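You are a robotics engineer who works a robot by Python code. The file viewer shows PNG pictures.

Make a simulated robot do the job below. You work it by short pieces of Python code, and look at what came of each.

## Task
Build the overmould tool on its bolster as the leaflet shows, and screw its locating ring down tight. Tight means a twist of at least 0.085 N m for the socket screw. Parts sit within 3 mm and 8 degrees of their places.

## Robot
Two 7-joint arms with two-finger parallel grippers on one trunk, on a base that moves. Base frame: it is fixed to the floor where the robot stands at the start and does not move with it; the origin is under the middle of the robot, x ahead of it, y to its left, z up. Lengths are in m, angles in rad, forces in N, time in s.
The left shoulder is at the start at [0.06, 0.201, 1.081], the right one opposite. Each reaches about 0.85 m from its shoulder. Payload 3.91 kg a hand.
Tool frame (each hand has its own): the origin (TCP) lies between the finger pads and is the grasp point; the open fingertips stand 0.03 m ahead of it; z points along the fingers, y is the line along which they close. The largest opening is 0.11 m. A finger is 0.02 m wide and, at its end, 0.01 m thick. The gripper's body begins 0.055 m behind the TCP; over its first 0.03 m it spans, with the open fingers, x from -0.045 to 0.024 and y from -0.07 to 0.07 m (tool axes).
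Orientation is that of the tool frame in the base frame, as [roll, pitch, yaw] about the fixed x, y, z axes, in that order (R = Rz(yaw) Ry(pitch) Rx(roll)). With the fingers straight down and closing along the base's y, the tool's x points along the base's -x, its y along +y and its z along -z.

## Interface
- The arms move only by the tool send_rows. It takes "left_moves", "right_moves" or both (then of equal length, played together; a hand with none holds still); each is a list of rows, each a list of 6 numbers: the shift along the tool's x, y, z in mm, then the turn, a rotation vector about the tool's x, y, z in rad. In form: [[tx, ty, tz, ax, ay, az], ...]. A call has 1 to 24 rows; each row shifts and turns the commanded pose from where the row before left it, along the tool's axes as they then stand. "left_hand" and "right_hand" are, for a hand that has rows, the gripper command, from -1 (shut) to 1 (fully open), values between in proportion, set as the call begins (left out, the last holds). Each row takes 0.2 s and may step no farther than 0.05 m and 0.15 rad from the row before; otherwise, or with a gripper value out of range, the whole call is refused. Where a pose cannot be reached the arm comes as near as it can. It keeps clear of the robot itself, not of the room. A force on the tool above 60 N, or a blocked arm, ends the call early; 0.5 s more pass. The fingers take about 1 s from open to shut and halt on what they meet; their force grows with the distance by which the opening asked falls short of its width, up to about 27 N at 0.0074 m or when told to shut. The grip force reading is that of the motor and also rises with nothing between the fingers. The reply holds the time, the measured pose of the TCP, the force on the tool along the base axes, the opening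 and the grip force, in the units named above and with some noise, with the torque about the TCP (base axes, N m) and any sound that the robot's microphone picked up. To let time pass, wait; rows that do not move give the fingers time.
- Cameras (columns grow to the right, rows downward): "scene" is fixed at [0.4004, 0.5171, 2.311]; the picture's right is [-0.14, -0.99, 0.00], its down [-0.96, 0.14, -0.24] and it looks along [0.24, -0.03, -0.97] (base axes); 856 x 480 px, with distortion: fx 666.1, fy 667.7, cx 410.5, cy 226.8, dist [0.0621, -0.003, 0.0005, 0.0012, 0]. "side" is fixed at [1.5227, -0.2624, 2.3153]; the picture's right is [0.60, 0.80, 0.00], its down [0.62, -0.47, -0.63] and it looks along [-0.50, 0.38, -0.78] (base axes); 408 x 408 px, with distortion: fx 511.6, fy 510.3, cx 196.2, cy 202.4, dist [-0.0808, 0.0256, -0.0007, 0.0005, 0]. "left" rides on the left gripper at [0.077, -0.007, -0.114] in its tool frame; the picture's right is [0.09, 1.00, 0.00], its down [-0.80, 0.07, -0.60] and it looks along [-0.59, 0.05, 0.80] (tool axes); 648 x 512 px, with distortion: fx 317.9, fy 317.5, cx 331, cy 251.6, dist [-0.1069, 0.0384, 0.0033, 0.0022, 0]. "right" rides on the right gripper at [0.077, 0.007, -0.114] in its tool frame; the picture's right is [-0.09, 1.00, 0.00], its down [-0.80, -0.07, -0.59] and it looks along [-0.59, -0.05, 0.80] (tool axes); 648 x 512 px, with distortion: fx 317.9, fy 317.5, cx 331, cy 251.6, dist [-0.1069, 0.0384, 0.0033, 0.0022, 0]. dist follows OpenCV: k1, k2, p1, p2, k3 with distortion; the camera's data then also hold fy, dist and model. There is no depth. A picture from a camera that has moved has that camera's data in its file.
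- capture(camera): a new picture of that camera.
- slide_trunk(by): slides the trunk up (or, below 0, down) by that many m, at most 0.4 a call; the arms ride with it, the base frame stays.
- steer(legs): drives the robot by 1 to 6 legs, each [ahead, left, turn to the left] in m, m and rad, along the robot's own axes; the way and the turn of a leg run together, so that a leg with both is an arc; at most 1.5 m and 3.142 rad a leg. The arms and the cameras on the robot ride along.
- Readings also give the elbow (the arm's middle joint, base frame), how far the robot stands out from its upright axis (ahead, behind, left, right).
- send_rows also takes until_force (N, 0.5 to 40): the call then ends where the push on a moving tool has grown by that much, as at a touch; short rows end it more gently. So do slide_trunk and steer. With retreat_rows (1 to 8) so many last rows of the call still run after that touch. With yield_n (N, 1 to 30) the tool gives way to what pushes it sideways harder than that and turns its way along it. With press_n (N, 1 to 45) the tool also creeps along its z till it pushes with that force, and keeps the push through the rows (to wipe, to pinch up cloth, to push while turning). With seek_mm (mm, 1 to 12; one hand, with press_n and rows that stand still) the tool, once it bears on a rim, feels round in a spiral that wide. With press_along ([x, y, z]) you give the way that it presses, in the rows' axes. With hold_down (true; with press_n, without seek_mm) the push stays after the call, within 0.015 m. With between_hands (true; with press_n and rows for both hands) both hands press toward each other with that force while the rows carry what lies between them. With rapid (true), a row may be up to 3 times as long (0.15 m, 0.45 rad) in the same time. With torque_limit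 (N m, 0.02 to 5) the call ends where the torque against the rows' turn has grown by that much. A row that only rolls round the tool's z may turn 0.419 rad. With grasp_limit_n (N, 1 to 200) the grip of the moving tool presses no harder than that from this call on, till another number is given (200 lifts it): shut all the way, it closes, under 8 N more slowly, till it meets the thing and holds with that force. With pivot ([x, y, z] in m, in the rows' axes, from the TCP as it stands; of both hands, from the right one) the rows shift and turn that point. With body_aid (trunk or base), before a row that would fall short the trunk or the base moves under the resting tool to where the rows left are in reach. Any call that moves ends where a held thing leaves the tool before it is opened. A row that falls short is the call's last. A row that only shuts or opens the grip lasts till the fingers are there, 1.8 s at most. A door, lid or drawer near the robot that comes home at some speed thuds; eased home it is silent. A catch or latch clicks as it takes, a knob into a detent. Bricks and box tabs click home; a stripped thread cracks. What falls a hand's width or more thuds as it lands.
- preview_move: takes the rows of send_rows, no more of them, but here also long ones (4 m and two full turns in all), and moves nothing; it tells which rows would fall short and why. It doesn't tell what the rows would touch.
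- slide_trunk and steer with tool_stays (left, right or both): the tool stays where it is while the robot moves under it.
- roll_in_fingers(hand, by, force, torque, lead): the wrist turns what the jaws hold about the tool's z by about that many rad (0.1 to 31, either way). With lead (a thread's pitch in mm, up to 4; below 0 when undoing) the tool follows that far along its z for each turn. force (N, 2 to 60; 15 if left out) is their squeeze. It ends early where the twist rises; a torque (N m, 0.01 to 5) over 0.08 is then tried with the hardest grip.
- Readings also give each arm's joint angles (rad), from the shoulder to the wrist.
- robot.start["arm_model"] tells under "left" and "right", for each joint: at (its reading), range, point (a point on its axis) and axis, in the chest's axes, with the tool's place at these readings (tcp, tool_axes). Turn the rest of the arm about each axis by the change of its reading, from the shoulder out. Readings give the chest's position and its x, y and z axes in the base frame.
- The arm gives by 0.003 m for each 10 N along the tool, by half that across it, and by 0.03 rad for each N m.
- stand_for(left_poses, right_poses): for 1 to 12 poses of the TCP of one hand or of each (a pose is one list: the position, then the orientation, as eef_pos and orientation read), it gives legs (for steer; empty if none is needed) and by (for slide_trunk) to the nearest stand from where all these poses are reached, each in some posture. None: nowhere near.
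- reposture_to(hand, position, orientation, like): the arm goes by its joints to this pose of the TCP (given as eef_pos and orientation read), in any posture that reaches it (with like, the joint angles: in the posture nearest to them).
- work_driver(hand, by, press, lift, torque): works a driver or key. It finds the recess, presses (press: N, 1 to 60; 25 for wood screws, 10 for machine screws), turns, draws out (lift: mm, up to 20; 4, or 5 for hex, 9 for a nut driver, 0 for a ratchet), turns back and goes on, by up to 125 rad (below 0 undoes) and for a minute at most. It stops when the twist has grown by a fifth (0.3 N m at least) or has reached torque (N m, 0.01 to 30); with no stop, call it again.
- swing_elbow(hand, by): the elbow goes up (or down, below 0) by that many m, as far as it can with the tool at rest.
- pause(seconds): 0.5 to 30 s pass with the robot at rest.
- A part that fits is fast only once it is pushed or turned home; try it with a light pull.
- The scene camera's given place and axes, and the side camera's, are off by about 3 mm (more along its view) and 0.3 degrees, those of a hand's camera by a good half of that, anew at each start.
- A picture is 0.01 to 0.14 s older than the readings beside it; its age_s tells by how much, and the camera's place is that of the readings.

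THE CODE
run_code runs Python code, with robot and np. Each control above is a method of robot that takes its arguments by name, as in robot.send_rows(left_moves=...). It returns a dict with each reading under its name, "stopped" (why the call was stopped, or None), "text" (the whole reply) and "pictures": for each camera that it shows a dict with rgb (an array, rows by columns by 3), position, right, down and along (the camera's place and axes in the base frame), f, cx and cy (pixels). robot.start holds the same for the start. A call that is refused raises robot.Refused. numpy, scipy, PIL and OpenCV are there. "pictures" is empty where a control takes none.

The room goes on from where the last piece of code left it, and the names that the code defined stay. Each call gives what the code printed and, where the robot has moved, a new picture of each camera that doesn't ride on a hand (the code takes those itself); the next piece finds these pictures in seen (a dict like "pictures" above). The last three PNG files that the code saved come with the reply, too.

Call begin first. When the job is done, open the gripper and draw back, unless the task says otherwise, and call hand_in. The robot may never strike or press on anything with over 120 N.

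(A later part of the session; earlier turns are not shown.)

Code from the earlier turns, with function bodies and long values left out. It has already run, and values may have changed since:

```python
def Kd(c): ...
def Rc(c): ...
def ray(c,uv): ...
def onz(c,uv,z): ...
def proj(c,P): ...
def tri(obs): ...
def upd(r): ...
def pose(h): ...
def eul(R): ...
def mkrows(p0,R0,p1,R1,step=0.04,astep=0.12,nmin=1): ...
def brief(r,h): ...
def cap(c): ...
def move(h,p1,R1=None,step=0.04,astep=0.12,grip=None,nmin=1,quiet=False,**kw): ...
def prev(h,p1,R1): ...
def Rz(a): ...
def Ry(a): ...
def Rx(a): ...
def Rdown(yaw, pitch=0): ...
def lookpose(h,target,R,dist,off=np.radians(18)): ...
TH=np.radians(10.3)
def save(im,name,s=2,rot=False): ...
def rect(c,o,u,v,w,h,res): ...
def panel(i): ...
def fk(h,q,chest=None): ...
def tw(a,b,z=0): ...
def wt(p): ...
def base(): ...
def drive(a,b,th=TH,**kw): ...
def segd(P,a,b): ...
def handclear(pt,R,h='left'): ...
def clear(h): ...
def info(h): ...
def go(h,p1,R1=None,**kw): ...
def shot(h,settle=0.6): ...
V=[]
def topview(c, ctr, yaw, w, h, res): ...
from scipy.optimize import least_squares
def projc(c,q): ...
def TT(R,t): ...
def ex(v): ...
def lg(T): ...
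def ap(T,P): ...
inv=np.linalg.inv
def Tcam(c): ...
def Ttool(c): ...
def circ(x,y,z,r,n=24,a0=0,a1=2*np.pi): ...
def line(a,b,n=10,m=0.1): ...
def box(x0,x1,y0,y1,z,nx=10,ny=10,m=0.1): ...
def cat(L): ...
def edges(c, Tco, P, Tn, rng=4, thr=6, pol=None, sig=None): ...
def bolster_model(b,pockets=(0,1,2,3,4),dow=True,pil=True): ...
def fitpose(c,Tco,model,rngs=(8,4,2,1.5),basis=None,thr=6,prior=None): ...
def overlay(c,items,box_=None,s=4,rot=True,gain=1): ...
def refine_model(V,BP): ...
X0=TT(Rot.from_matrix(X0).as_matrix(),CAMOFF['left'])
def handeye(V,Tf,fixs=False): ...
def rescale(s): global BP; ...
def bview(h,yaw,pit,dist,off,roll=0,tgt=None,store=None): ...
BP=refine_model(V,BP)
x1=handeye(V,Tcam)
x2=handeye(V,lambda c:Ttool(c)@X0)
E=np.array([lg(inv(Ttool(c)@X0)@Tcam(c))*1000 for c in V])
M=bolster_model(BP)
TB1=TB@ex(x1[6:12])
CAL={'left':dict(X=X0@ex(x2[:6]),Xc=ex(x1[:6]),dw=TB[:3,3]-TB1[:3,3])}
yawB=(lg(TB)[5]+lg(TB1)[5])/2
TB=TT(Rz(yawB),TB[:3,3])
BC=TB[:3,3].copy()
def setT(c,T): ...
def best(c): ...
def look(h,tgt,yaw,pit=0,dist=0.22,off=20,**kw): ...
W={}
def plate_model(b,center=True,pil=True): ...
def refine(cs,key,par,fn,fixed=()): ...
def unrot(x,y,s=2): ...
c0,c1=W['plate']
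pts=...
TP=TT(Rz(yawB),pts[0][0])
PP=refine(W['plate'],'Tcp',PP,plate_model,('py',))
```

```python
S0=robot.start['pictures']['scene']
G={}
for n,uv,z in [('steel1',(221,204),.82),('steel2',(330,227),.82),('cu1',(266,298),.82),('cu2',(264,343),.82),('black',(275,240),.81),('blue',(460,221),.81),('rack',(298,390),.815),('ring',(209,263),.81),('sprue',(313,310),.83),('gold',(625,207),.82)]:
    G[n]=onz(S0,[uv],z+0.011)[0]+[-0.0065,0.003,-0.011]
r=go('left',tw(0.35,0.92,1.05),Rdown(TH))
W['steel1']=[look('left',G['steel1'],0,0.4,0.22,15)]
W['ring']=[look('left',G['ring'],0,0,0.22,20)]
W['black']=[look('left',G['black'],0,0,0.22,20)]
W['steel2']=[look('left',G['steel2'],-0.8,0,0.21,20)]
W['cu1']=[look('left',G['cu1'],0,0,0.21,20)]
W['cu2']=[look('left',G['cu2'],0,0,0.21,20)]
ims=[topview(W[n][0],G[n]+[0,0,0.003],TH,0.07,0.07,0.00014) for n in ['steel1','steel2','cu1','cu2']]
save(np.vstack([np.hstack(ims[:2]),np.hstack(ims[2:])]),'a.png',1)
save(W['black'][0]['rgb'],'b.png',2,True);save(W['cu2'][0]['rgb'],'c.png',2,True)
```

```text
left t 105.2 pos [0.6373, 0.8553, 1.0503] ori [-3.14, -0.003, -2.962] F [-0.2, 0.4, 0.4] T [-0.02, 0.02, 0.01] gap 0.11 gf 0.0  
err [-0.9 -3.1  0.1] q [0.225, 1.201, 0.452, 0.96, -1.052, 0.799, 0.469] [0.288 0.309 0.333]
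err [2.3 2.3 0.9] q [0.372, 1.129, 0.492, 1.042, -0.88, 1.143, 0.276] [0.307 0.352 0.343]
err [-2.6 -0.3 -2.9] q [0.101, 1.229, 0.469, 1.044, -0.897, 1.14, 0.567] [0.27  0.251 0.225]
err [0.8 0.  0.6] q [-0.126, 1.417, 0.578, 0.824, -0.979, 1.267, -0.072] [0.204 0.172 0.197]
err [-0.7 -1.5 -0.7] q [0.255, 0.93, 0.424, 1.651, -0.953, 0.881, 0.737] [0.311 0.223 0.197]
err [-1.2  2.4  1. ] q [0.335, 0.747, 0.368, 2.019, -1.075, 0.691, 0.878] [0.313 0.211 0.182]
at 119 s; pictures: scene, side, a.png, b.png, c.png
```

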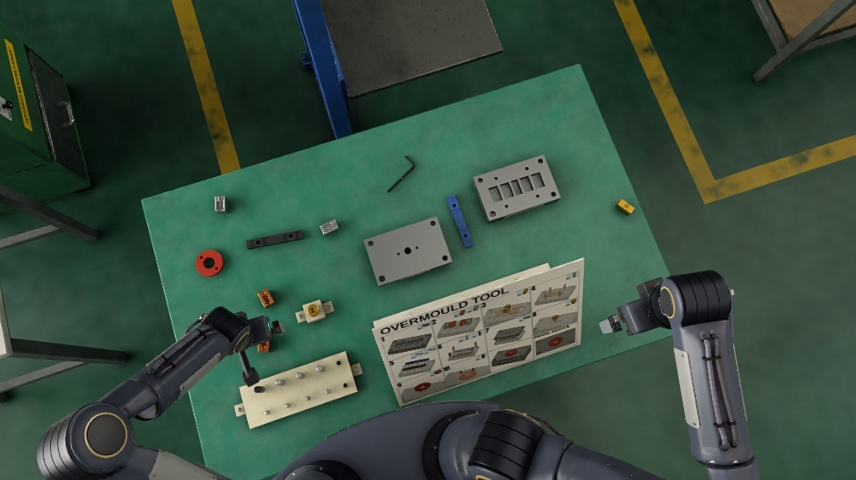

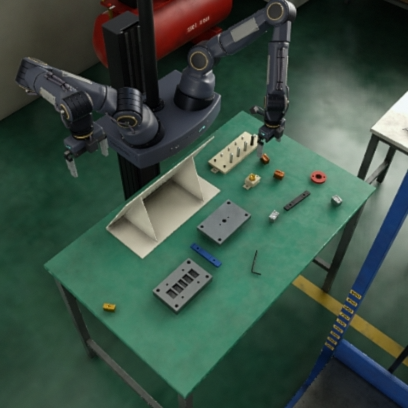

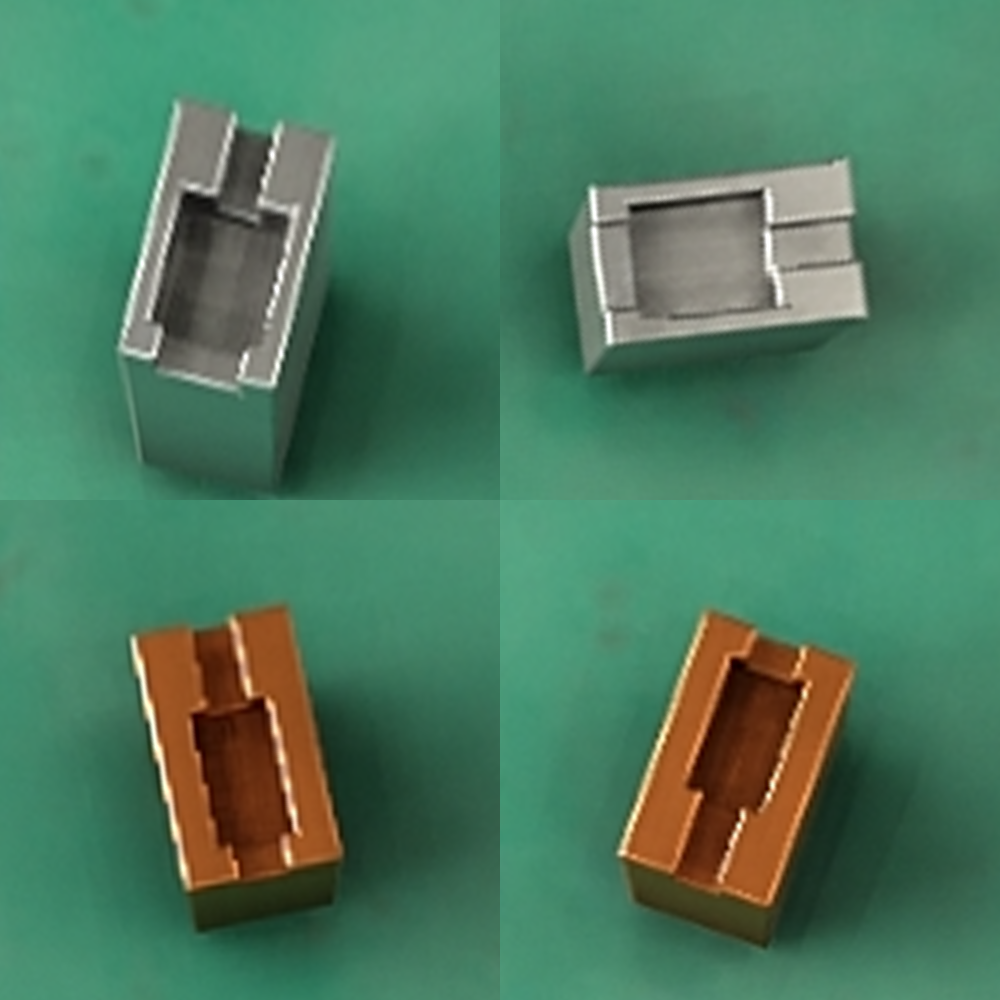

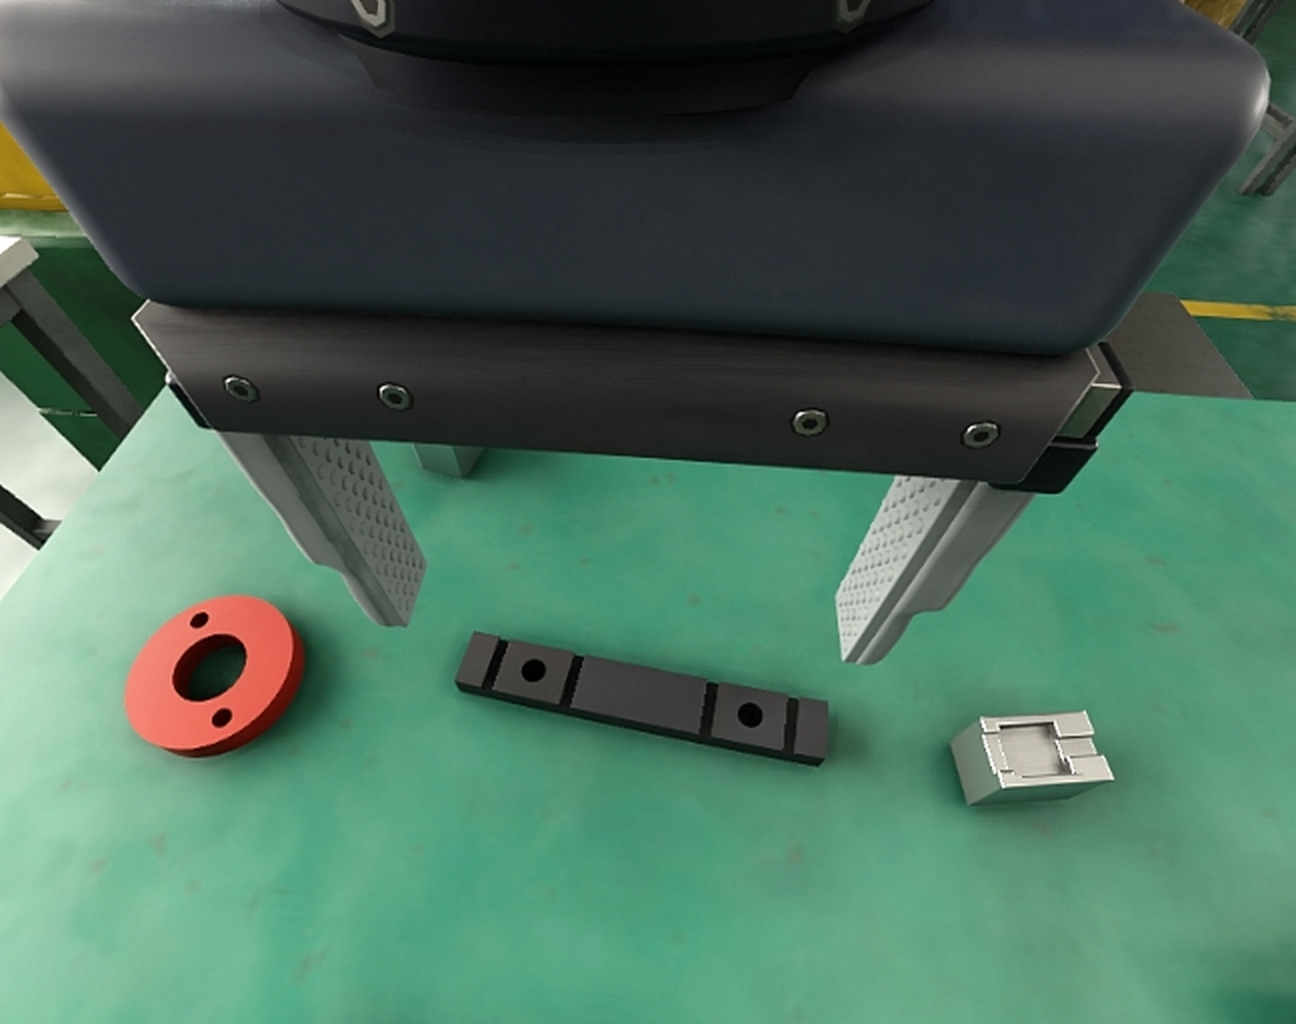

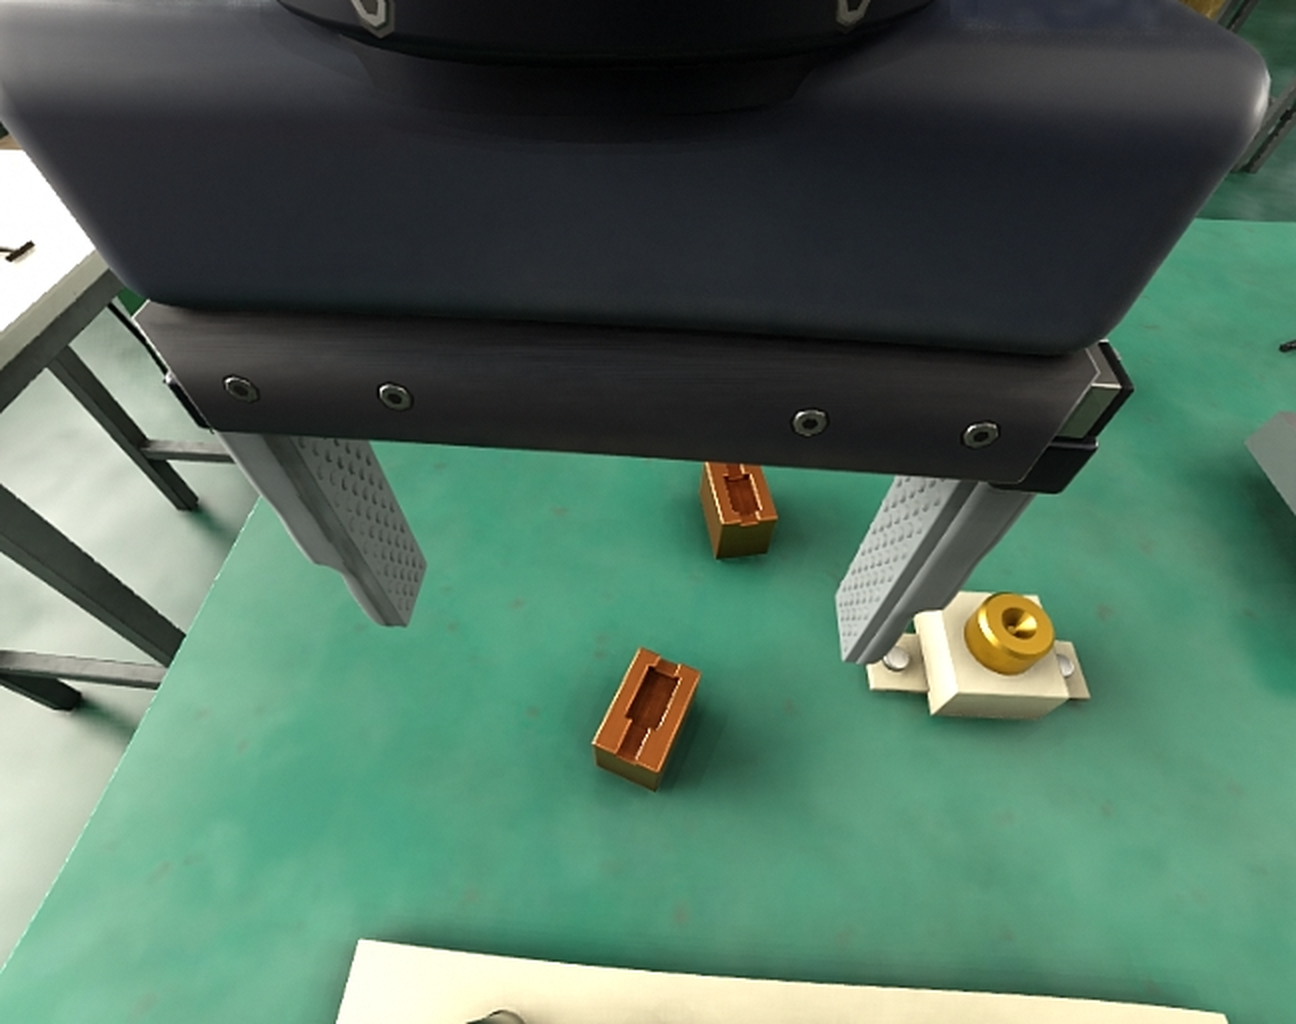

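```python
W['cu2'].append(look('left',G['cu2'],-1.57,0.3,0.21,18))
W['cu1'].append(look('left',G['cu1'],-1.57,0.3,0.21,18))
W['sprue']=[look('left',G['sprue'],-1.57,0.3,0.21,18)]
W['rack']=[look('left',G['rack']+[0,0,0.02],-1.57,0.2,0.27,18)]
W['rack'].append(look('left',G['rack']+[0,0,0.02],-2.2,0.3,0.27,18))
save(W['sprue'][0]['rgb'],'a.png',2,True);save(W['rack'][0]['rgb'],'b.png',2,True);save(W['rack'][1]['rgb'],'c.png',2,True)
```

```text
err [ 1.3 -0.1 -1.2] q [0.831, 0.876, 0.808, 1.981, -1.042, 0.764, -0.929] [0.313 0.272 0.245]
err [-0.2  1.1 -1. ] q [0.642, 1.04, 0.812, 1.637, -0.991, 0.922, -0.984] [0.312 0.279 0.246]
err [-0.1 -0.1  0.4] q [0.464, 0.997, 0.775, 1.871, -1.079, 0.787, -0.625] [0.312 0.172 0.137]
err [ 0.6 -1.3  3.9] q [0.901, 0.466, 0.981, 2.41, -0.922, 0.688, -0.75] [0.313 0.245 0.209]
err [-1.   1.9 -2. ] q [0.937, 0.737, 1.066, 2.204, -0.906, 0.995, -1.422] [0.313 0.246 0.185]
at 131 s; pictures: scene, side, a.png, b.png, c.png
```

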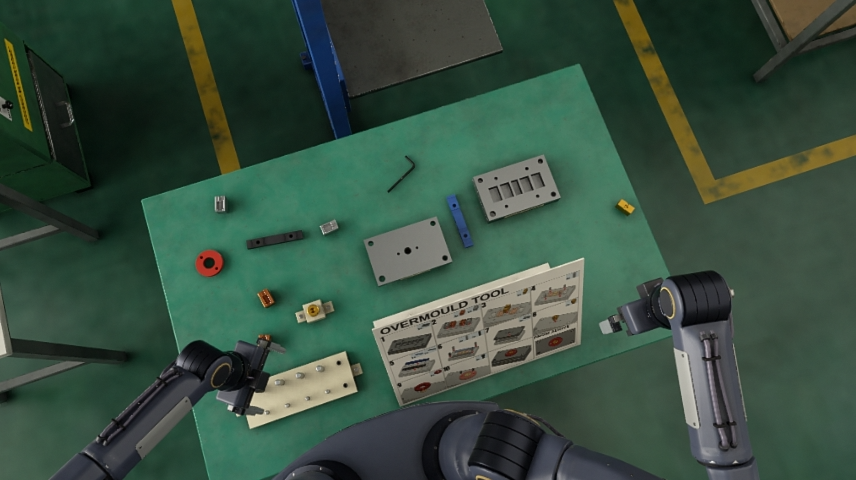

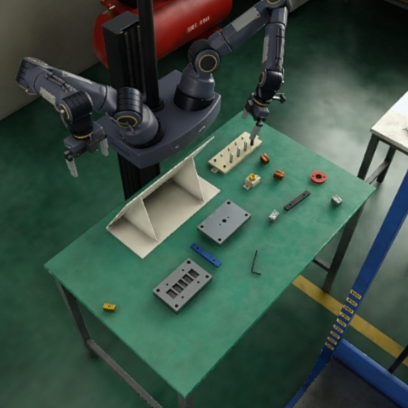

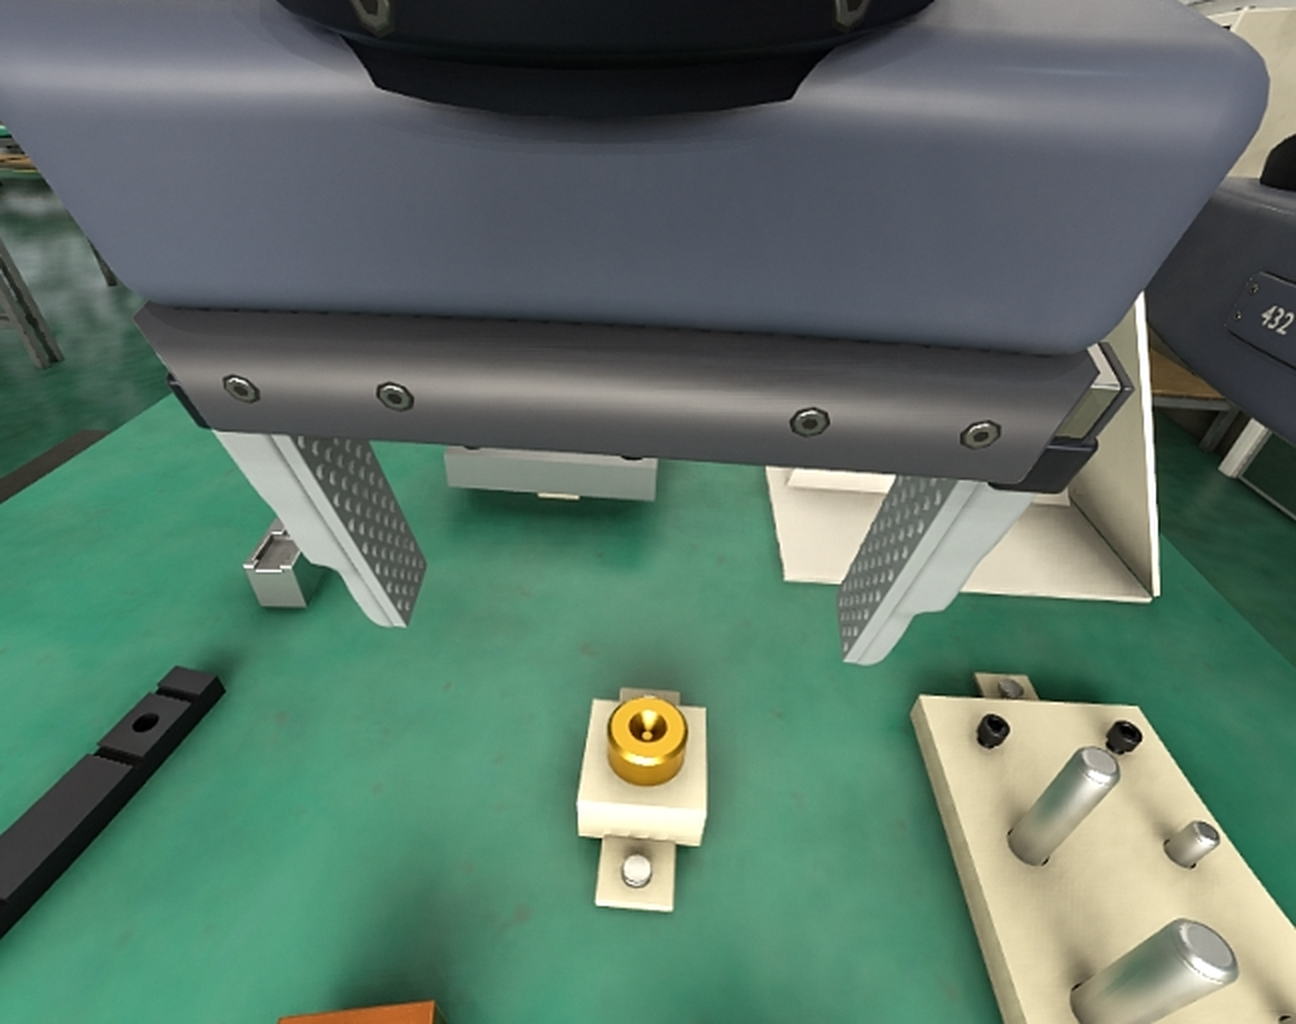

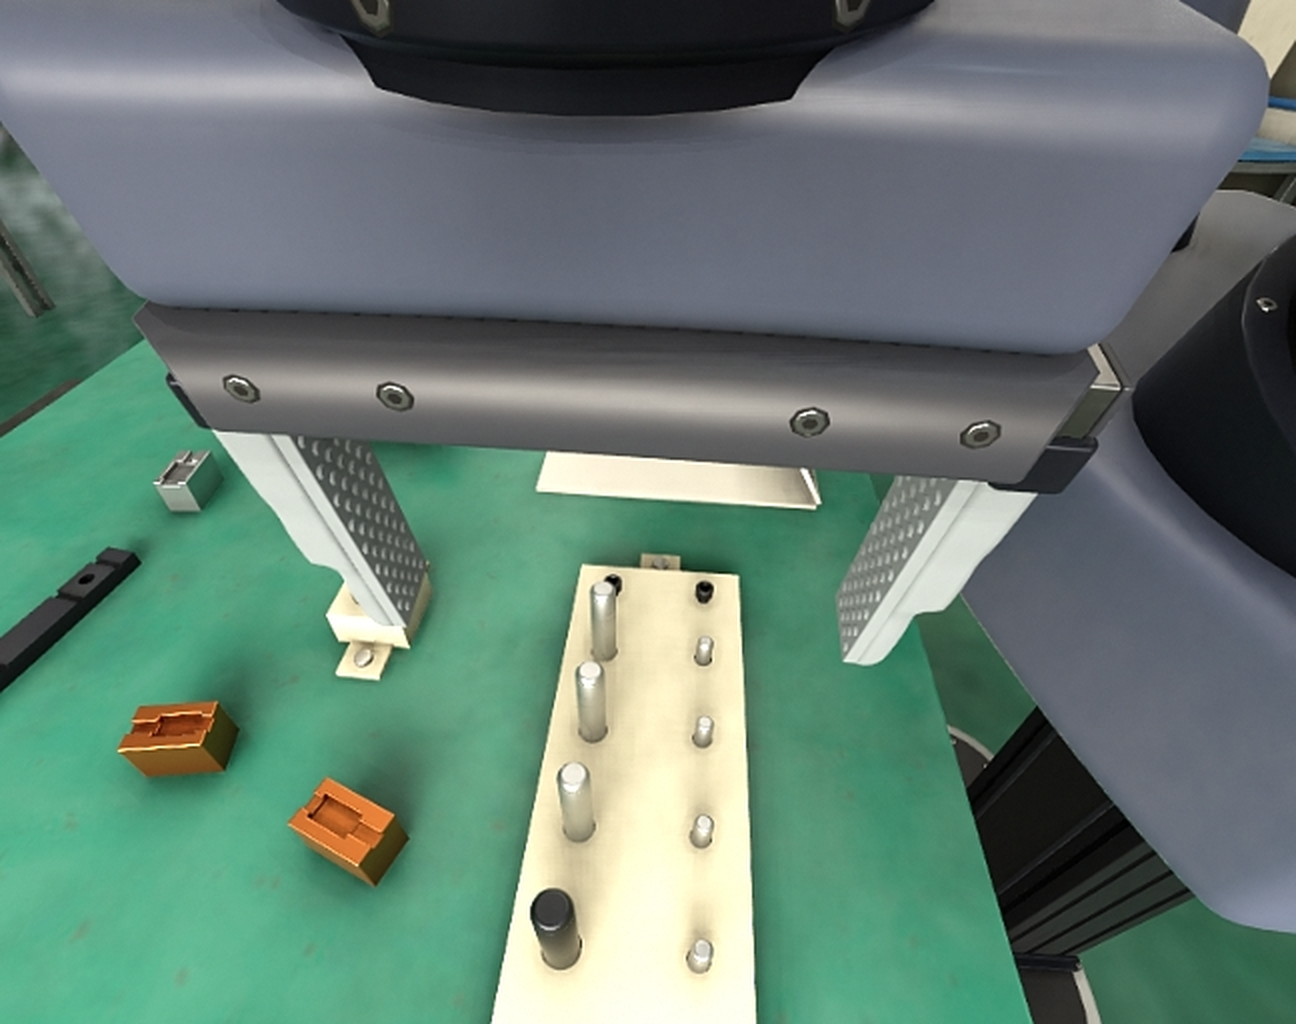

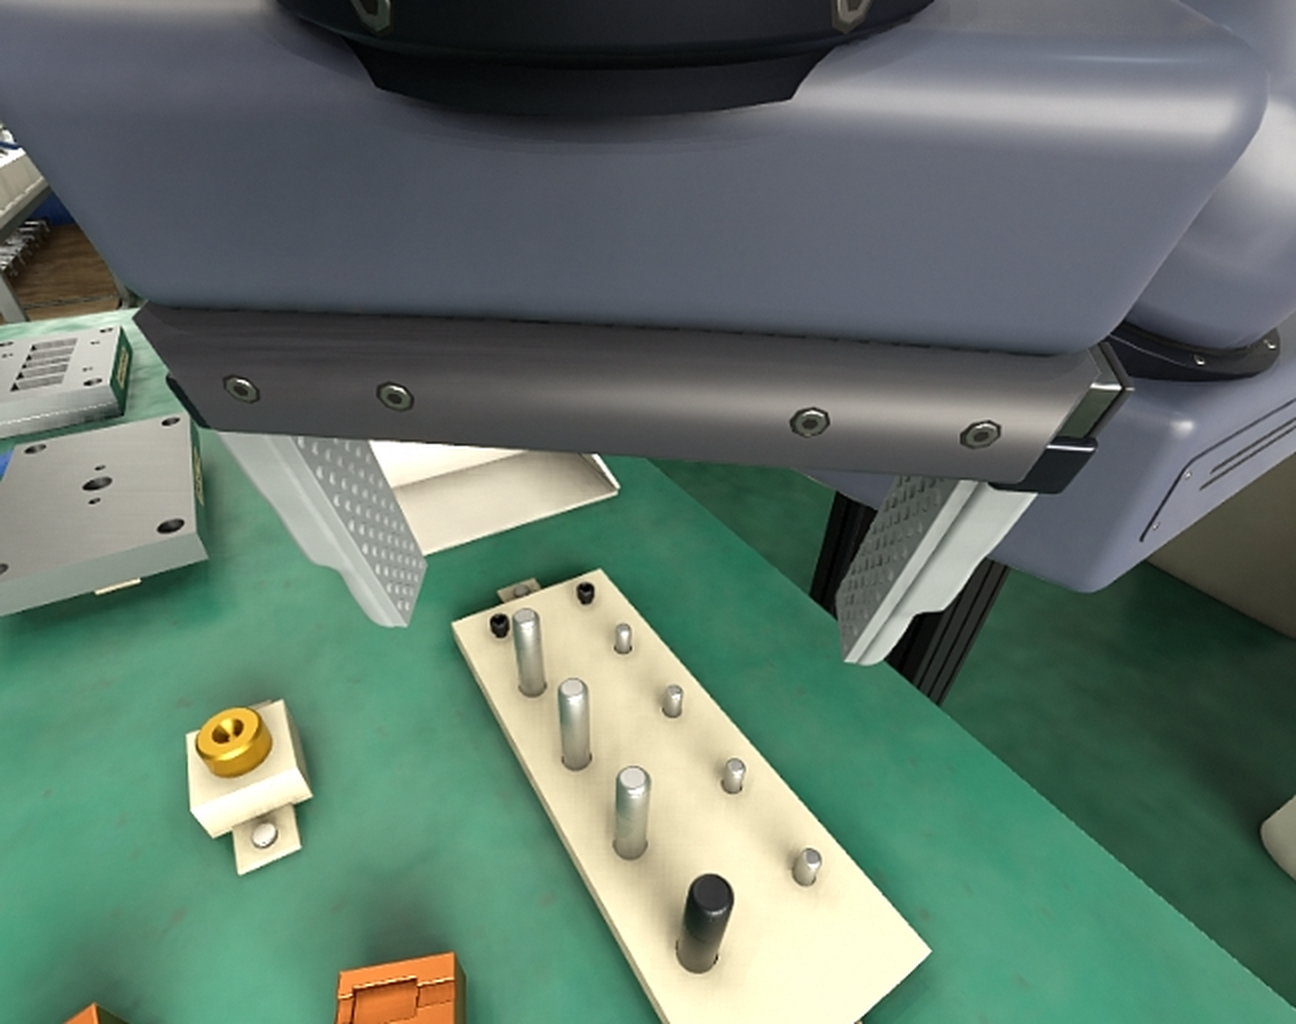

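```python
a,b=W['rack']; s_=W['sprue'][0]
for n,o in dict(P0=[(a,(553,909)),(b,(711,892))],P1=[(a,(573,774)),(b,(633,777))],P2=[(a,(590,670)),(b,(573,687)),(s_,(1204,950))],P3=[(a,(603,589)),(b,(526,616)),(s_,(1099,766))],
  D0=[(a,(701,948)),(b,(811,857))],D1=[(a,(703,822)),(b,(736,766))],D2=[(a,(704,722)),(b,(674,690))],D3=[(a,(705,642)),(b,(624,629)),(s_,(1204,835))],
  S0=[(b,(499,621)),(s_,(993,726))],S1=[(a,(704,588)),(b,(586,589)),(s_,(1127,732))],
  rc1=[(a,(583,565)),(b,(452,623)),(s_,(919,696))],rc2=[(a,(738,576)),(b,(600,569)),(s_,(1137,707))],spr=[(s_,(647,724)),(b,(229,730)),(W['cu2'][0],(1021,622))]).items():
    X,res=tri([(c,unrot(*uv)) for c,uv in o]); G[n]=X; print(n,X,wt(X),res)
IP=dict(l=17.9,w=10.9,h=24)
def insert_model(b,T_co=None):
    l,w,h=b['l']/1000,b['w']/1000,b['h']/1000
    L=[line((-l,-w,0),(l,-w,0),16,0.06),line((l,w,0),(-l,w,0),16,0.06)]
    for sx in (-1,1):
        L+=[line((sx*l,-w,0),(sx*l,-w*0.55,0),3,0.2),line((sx*l,w*0.55,0),(sx*l,w,0),3,0.2)]
    if T_co is not None:
        o=inv(T_co)[:3,3]
        vis={(1,0):o[0]>l,(-1,0):o[0]<-l,(0,1):o[1]>w,(0,-1):o[1]<-w}
        dep=lambda d:d/abs(o[2])>0.12
        for sx in (-1,1):
            if dep(sx*o[0]-l): L.append(line((sx*l,-w,-h),(sx*l,w,-h),10))
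            if dep(sx*o[1]-w): L.append(line((-l,sx*w,-h),(l,sx*w,-h),16))
            for sy in (-1,1):
                if vis[(sx,0)]!=vis[(0,sy)] and (dep(sx*o[0]-l) or dep(sy*o[1]-w)): L.append(line((sx*l,sy*w,0),(sx*l,sy*w,-h),8,0.15))
    P,Tn=cat(L); return P,Tn,np.zeros(len(P))
def fitworld(cs,T,mfun,par,free=(),basis=(0,1,2,5),rngs=(5,3,2,1.5),thr=5):
    B=np.eye(6)[:,list(basis)]; nb=B.shape[1]
    for rg in rngs:
        Ts=[inv(c['T'])@T for c in cs]
        Ms=[mfun(par,t) for t in Ts]; obs=[edges(c,t,m[0],m[1],rg,thr,m[2]) for c,t,m in zip(cs,Ts,Ms)]
        def f(x):
            b=dict(par); b.update({k:par[k]+v*1000 for k,v in zip(free,x[nb:])}); out=[]
            for c,t,(e,n,ok) in zip(cs,Ts,obs):
                P=mfun(b,t)[0]
                if len(P)!=len(ok): P=mfun(par,t)[0]
                out.append(((projc(c,ap(t@ex(B@x[:nb]),P[ok]))-e[ok])*n[ok]).sum(1))
            return np.concatenate(out)
        s=least_squares(f,np.zeros(nb+len(free)),loss='cauchy',f_scale=max(0.35,rg/5),x_scale=0.01,diff_step=None)
        T=T@ex(B@s.x[:nb]); par=dict(par); par.update({k:float(par[k]+v*1000) for k,v in zip(free,s.x[nb:])})
    print('fit',lg(T)[[0,1,2,5]],'yaw(t)',round(np.degrees(np.arctan2(T[1,0],T[0,0])-TH),1),{k:round(par[k],2) for k in free},'n',len(s.fun),'good',int((abs(s.fun)<0.6).sum()),'med',round(np.median(abs(s.fun)),2))
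    return T,par
def tvpt(ctr,px,py,w=0.07,res=0.00014,yaw=TH): return np.array(ctr)+Rz(yaw)@[w/2-py*res,w/2-px*res,0]
OBJ={}
# object x axis points to the insert's back (wide slot end)
for n,(px,py),yw in [('steel1',(228,243),167),('steel2',(226,252),96),('cu1',(238,247),192),('cu2',(238,258),-20)]:
    OBJ[n]=TT(Rz(TH+np.radians(yw)),tvpt(G[n]+[0,0,0.003],px,py))
for n in ['cu1','cu2']:
    OBJ[n],q=fitworld(W[n],OBJ[n],insert_model,IP,('l','w','h'))
ims=[overlay(c,[(inv(c['T'])@OBJ[n],insert_model(q,inv(c['T'])@OBJ[n])[0])],s=6) for n in ['cu1','cu2'] for c in W[n]]
def mosaic(ims,cols=2):
    h=max(i.shape[0] for i in ims);w=max(i.shape[1] for i in ims); rows=(len(ims)+cols-1)//cols
    o=np.zeros((h*rows,w*cols,3),np.uint8)
    for k,i in enumerate(ims): o[k//cols*h:k//cols*h+i.shape[0],k%cols*w:k%cols*w+i.shape[1]]=i
    return o
save(mosaic(ims),'a.png',1)
```

```text
P0 [0.4438 0.8393 0.8608] [0.1581 0.9412 0.8608] [array([-0.1,  0.7]), array([-0.4, -0.6])]
P1 [0.4522 0.7958 0.8621] [0.1586 0.8969 0.8621] [array([-0. ,  0.5]), array([-0.2, -0.4])]
P2 [0.4607 0.7501 0.8584] [0.1588 0.8504 0.8584] [array([-0.4, -0.3]), array([ 0.9, -1.6]), array([-2. ,  2.4])]
P3 [0.4688 0.7061 0.8583] [0.1589 0.8057 0.8583] [array([-0.4, -0.2]), array([ 0.8, -1.4]), array([-1.4,  1.8])]
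D0 [0.3959 0.8307 0.83  ] [0.1095 0.9413 0.83  ] [array([-0. ,  0.1]), array([-0. , -0.1])]
D1 [0.404  0.7872 0.8301] [0.1096 0.8971 0.8301] [array([ 0., -0.]), array([0., 0.])]
D2 [0.4122 0.7437 0.8303] [0.1099 0.8528 0.8303] [array([0. , 0.4]), array([-0.2, -0.3])]
D3 [0.4197 0.6969 0.8247] [0.1089 0.8054 0.8247] [array([-0.5, -0. ]), array([ 0.8, -1.2]), array([-1.4,  1.1])]
S0 [0.4757 0.6636 0.8174] [0.1581 0.7626 0.8174] [array([ 0. , -0.8]), array([-0.4,  1.1])]
S1 [0.4272 0.6576 0.8204] [0.1093 0.7654 0.8204] [array([-0.5,  0.2]), array([ 0.7, -0.8]), array([-0.9,  0.3])]
rc1 [0.4994 0.6501 0.8103] [0.179  0.7451 0.8103] [array([-0.2,  0.3]), array([ 0.3, -0.9]), array([-0.5,  0.5])]
rc2 [0.411  0.634  0.8107] [0.0892 0.745  0.8107] [array([-0.3,  0.4]), array([ 0.4, -1. ]), array([-0.7,  0.5])]
spr [0.5964 0.7076 0.8344] [0.2847 0.7843 0.8344] [array([-0.5,  0.5]), array([ 0.8, -0.3]), array([ 0.4, -0.5])]
fit [ 0.6399  0.8115  0.8241 -2.7472] yaw(t) -167.7 {'l': 18.24, 'w': 11.26, 'h': 23.74} n 131 good 103 med 0.13
fit [ 0.5409  0.8237  0.8258 -0.1577] yaw(t) -19.3 {'l': 17.78, 'w': 11.2, 'h': 23.48} n 148 good 126 med 0.14
at 131 s; pictures: a.png
```

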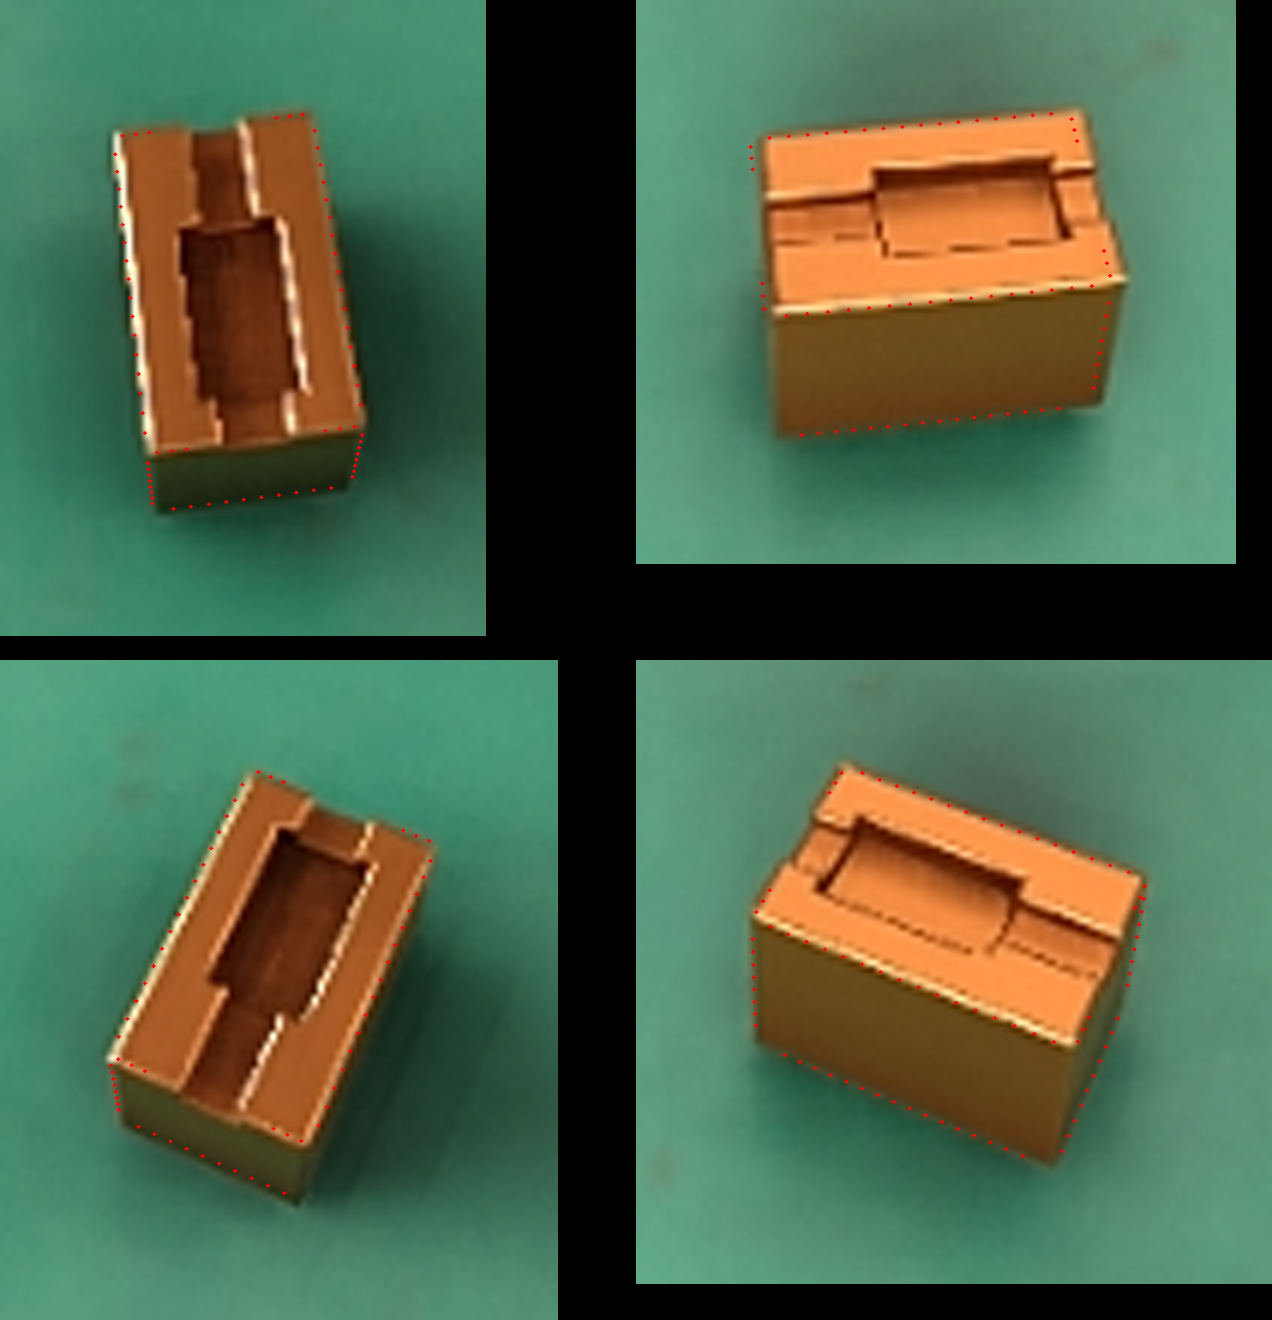

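```python
IP=dict(l=18,w=11,h=24)
for n in ['steel1','steel2']:
    OBJ[n][2,3]=0.8245
    OBJ[n],q=fitworld(W[n],OBJ[n],insert_model,IP,(),basis=(0,1,5))
def gcmd(gap): return float(np.clip(gap/0.055-1,-1,1))
def grip(h,gap,n=1,**kw):
    r=upd(robot.send_rows(**{h+'_moves':[[0]*6]*n,h+'_hand':gcmd(gap)},**kw)); brief(r,h); return r
def yawof(T): return np.arctan2(T[1,0],T[0,0])
r=go('left',tw(0.30,0.95,1.0),Rdown(TH-0.8))
T=OBJ['steel1']; R=Rdown(yawof(T)+np.pi,0.4)
tip=T[:3,3]+[0,0,-0.013]+Rz(yawof(T)+np.pi)@[0.004,0,0]; pg=tip-R[:,2]*0.03
r=go('left',pg+[0,0,0.06],R,grip=gcmd(0.05)); c=best(shot('left')); info('left')
OBJ['steel1'],q=fitworld([c],OBJ['steel1'],insert_model,IP,(),basis=(0,1,5))
prev('left',pg,R)
save(overlay(c,[(inv(c['T'])@OBJ['steel1'],insert_model(IP,inv(c['T'])@OBJ['steel1'])[0])],(180,40,480,300),s=4),'a.png',1)
```

```text
fit [0.8699 0.8954 0.8245 3.0991] yaw(t) 167.3 {} n 76 good 47 med 0.47
fit [0.7803 0.6544 0.8245 1.8622] yaw(t) 96.4 {} n 69 good 54 med 0.26
left t 134.0 pos [0.5812, 0.8724, 0.9992] ori [3.139, -0.002, 2.519] F [-0.9, -0.5, -0.4] T [0.03, 0.0, -0.02] gap 0.11 gf 0.1  
left t 136.1 pos [0.8635, 0.8958, 0.8978] ori [-3.139, 0.4, 3.102] F [-0.2, -0.8, 0.9] T [0.0, 0.01, 0.0] gap 0.0497 gf 0.1  
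left q [0.279, 1.292, 0.553, 0.848, -1.016, 0.812, 0.124] elbow(t) [0.2233 1.032  1.1985] tcp(t) [0.5813 0.9218 0.8981] trunk 0.005 clear [0.285 0.316 0.364]
fit [0.8707 0.8954 0.8245 3.0906] yaw(t) 166.8 {} n 54 good 36 med 0.31
every row is in reach
at 137 s; pictures: scene, side, a.png
```

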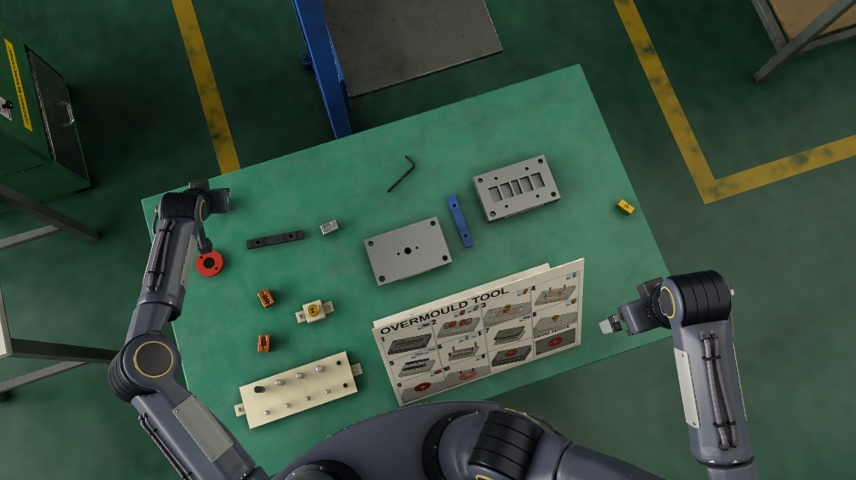

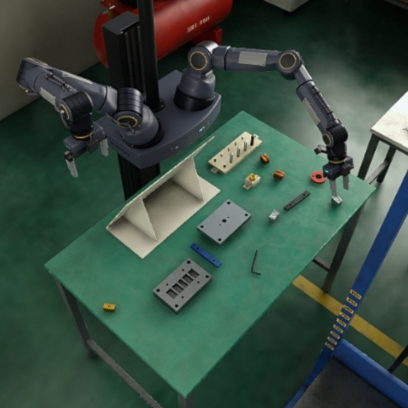

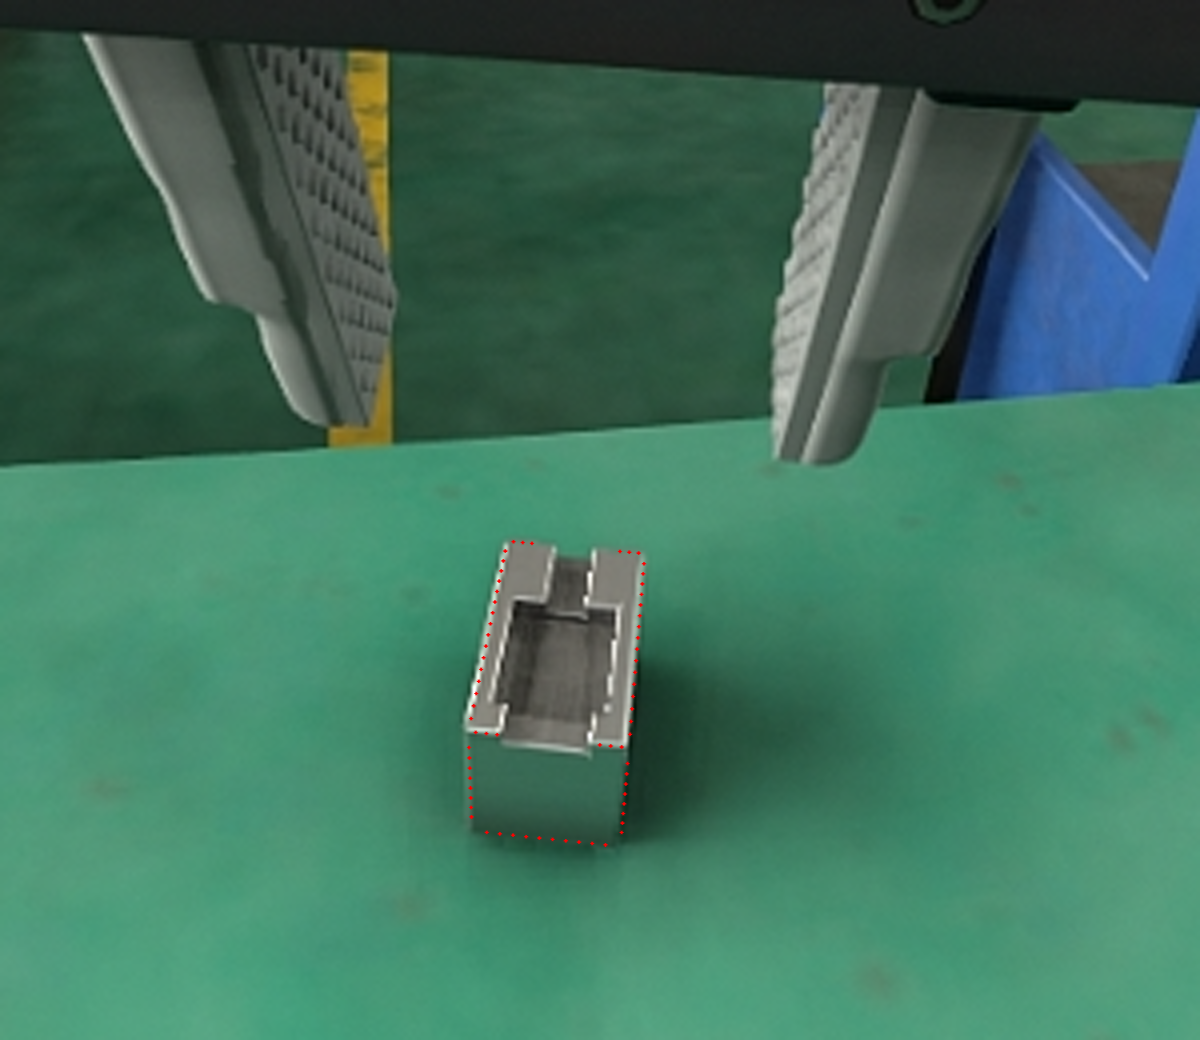

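```python
T=OBJ['steel1']; R=Rdown(yawof(T)+np.pi,0.4)
tip=T[:3,3]+[0,0,-0.013]+Rz(yawof(T)+np.pi)@[0.004,0,0]; pg=tip-R[:,2]*0.03
r=move('left',pg,R,step=0.01,until_force=5)
r=grip('left',0,n=1); print(r['text'][:400])
c1=best(shot('left'))
r=move('left',pg+[0,0,0.07],R,step=0.02)
r=upd(robot.pause(seconds=1.5)); brief(r,'left')
c=best(shot('left',0))
save(mosaic([c1['rgb'][40:300,180:480][::-1,::-1],c['rgb'][40:300,180:480][::-1,::-1]]),'a.png',2.5)
```

```text
left t 139.4 pos [0.8617, 0.8953, 0.8398] ori [3.14, 0.399, 3.091] F [-0.7, -0.3, 0.2] T [-0.03, 0.02, 0.01] gap 0.0497 gf 0.1  
left t 140.3 pos [0.8617, 0.8952, 0.84] ori [3.14, 0.396, 3.09] F [-0.4, 0.4, -0.7] T [0.04, -0.02, -0.02] gap 0.0215 gf 27.3  
t: 140.3
left_eef_pos: [0.8617, 0.8952, 0.84]
left_orientation: [3.14, 0.396, 3.09]
left_force: [-0.4, 0.4, -0.7]
left_mean force: [-0.09, 0.3, 0.03]
left_ft_torque: [0.04, -0.02, -0.02]
left_finger_gap: 0.0215
left_grasp_force: 27.3
left_joint angles: [0.286, 1.408, 0.522, 0.777, -1.021, 0.742, 0.091]
left_elbow: [0.5, 0.9333, 1.1589]
right_eef_pos: [0.4679, 0.1239, 1.2003]
right_orientation: [3.
left t 142.2 pos [0.8628, 0.8949, 0.9093] ori [-3.141, 0.403, 3.092] F [0.7, 0.7, -1.0] T [0.01, 0.05, -0.03] gap 0.0215 gf 27.1  
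left t 143.7 pos [0.8627, 0.8951, 0.9088] ori [-3.141, 0.403, 3.092] F [0.1, 0.0, -1.1] T [-0.02, 0.02, -0.03] gap 0.0215 gf 26.9
at 144 s; pictures: scene, side, a.png
```

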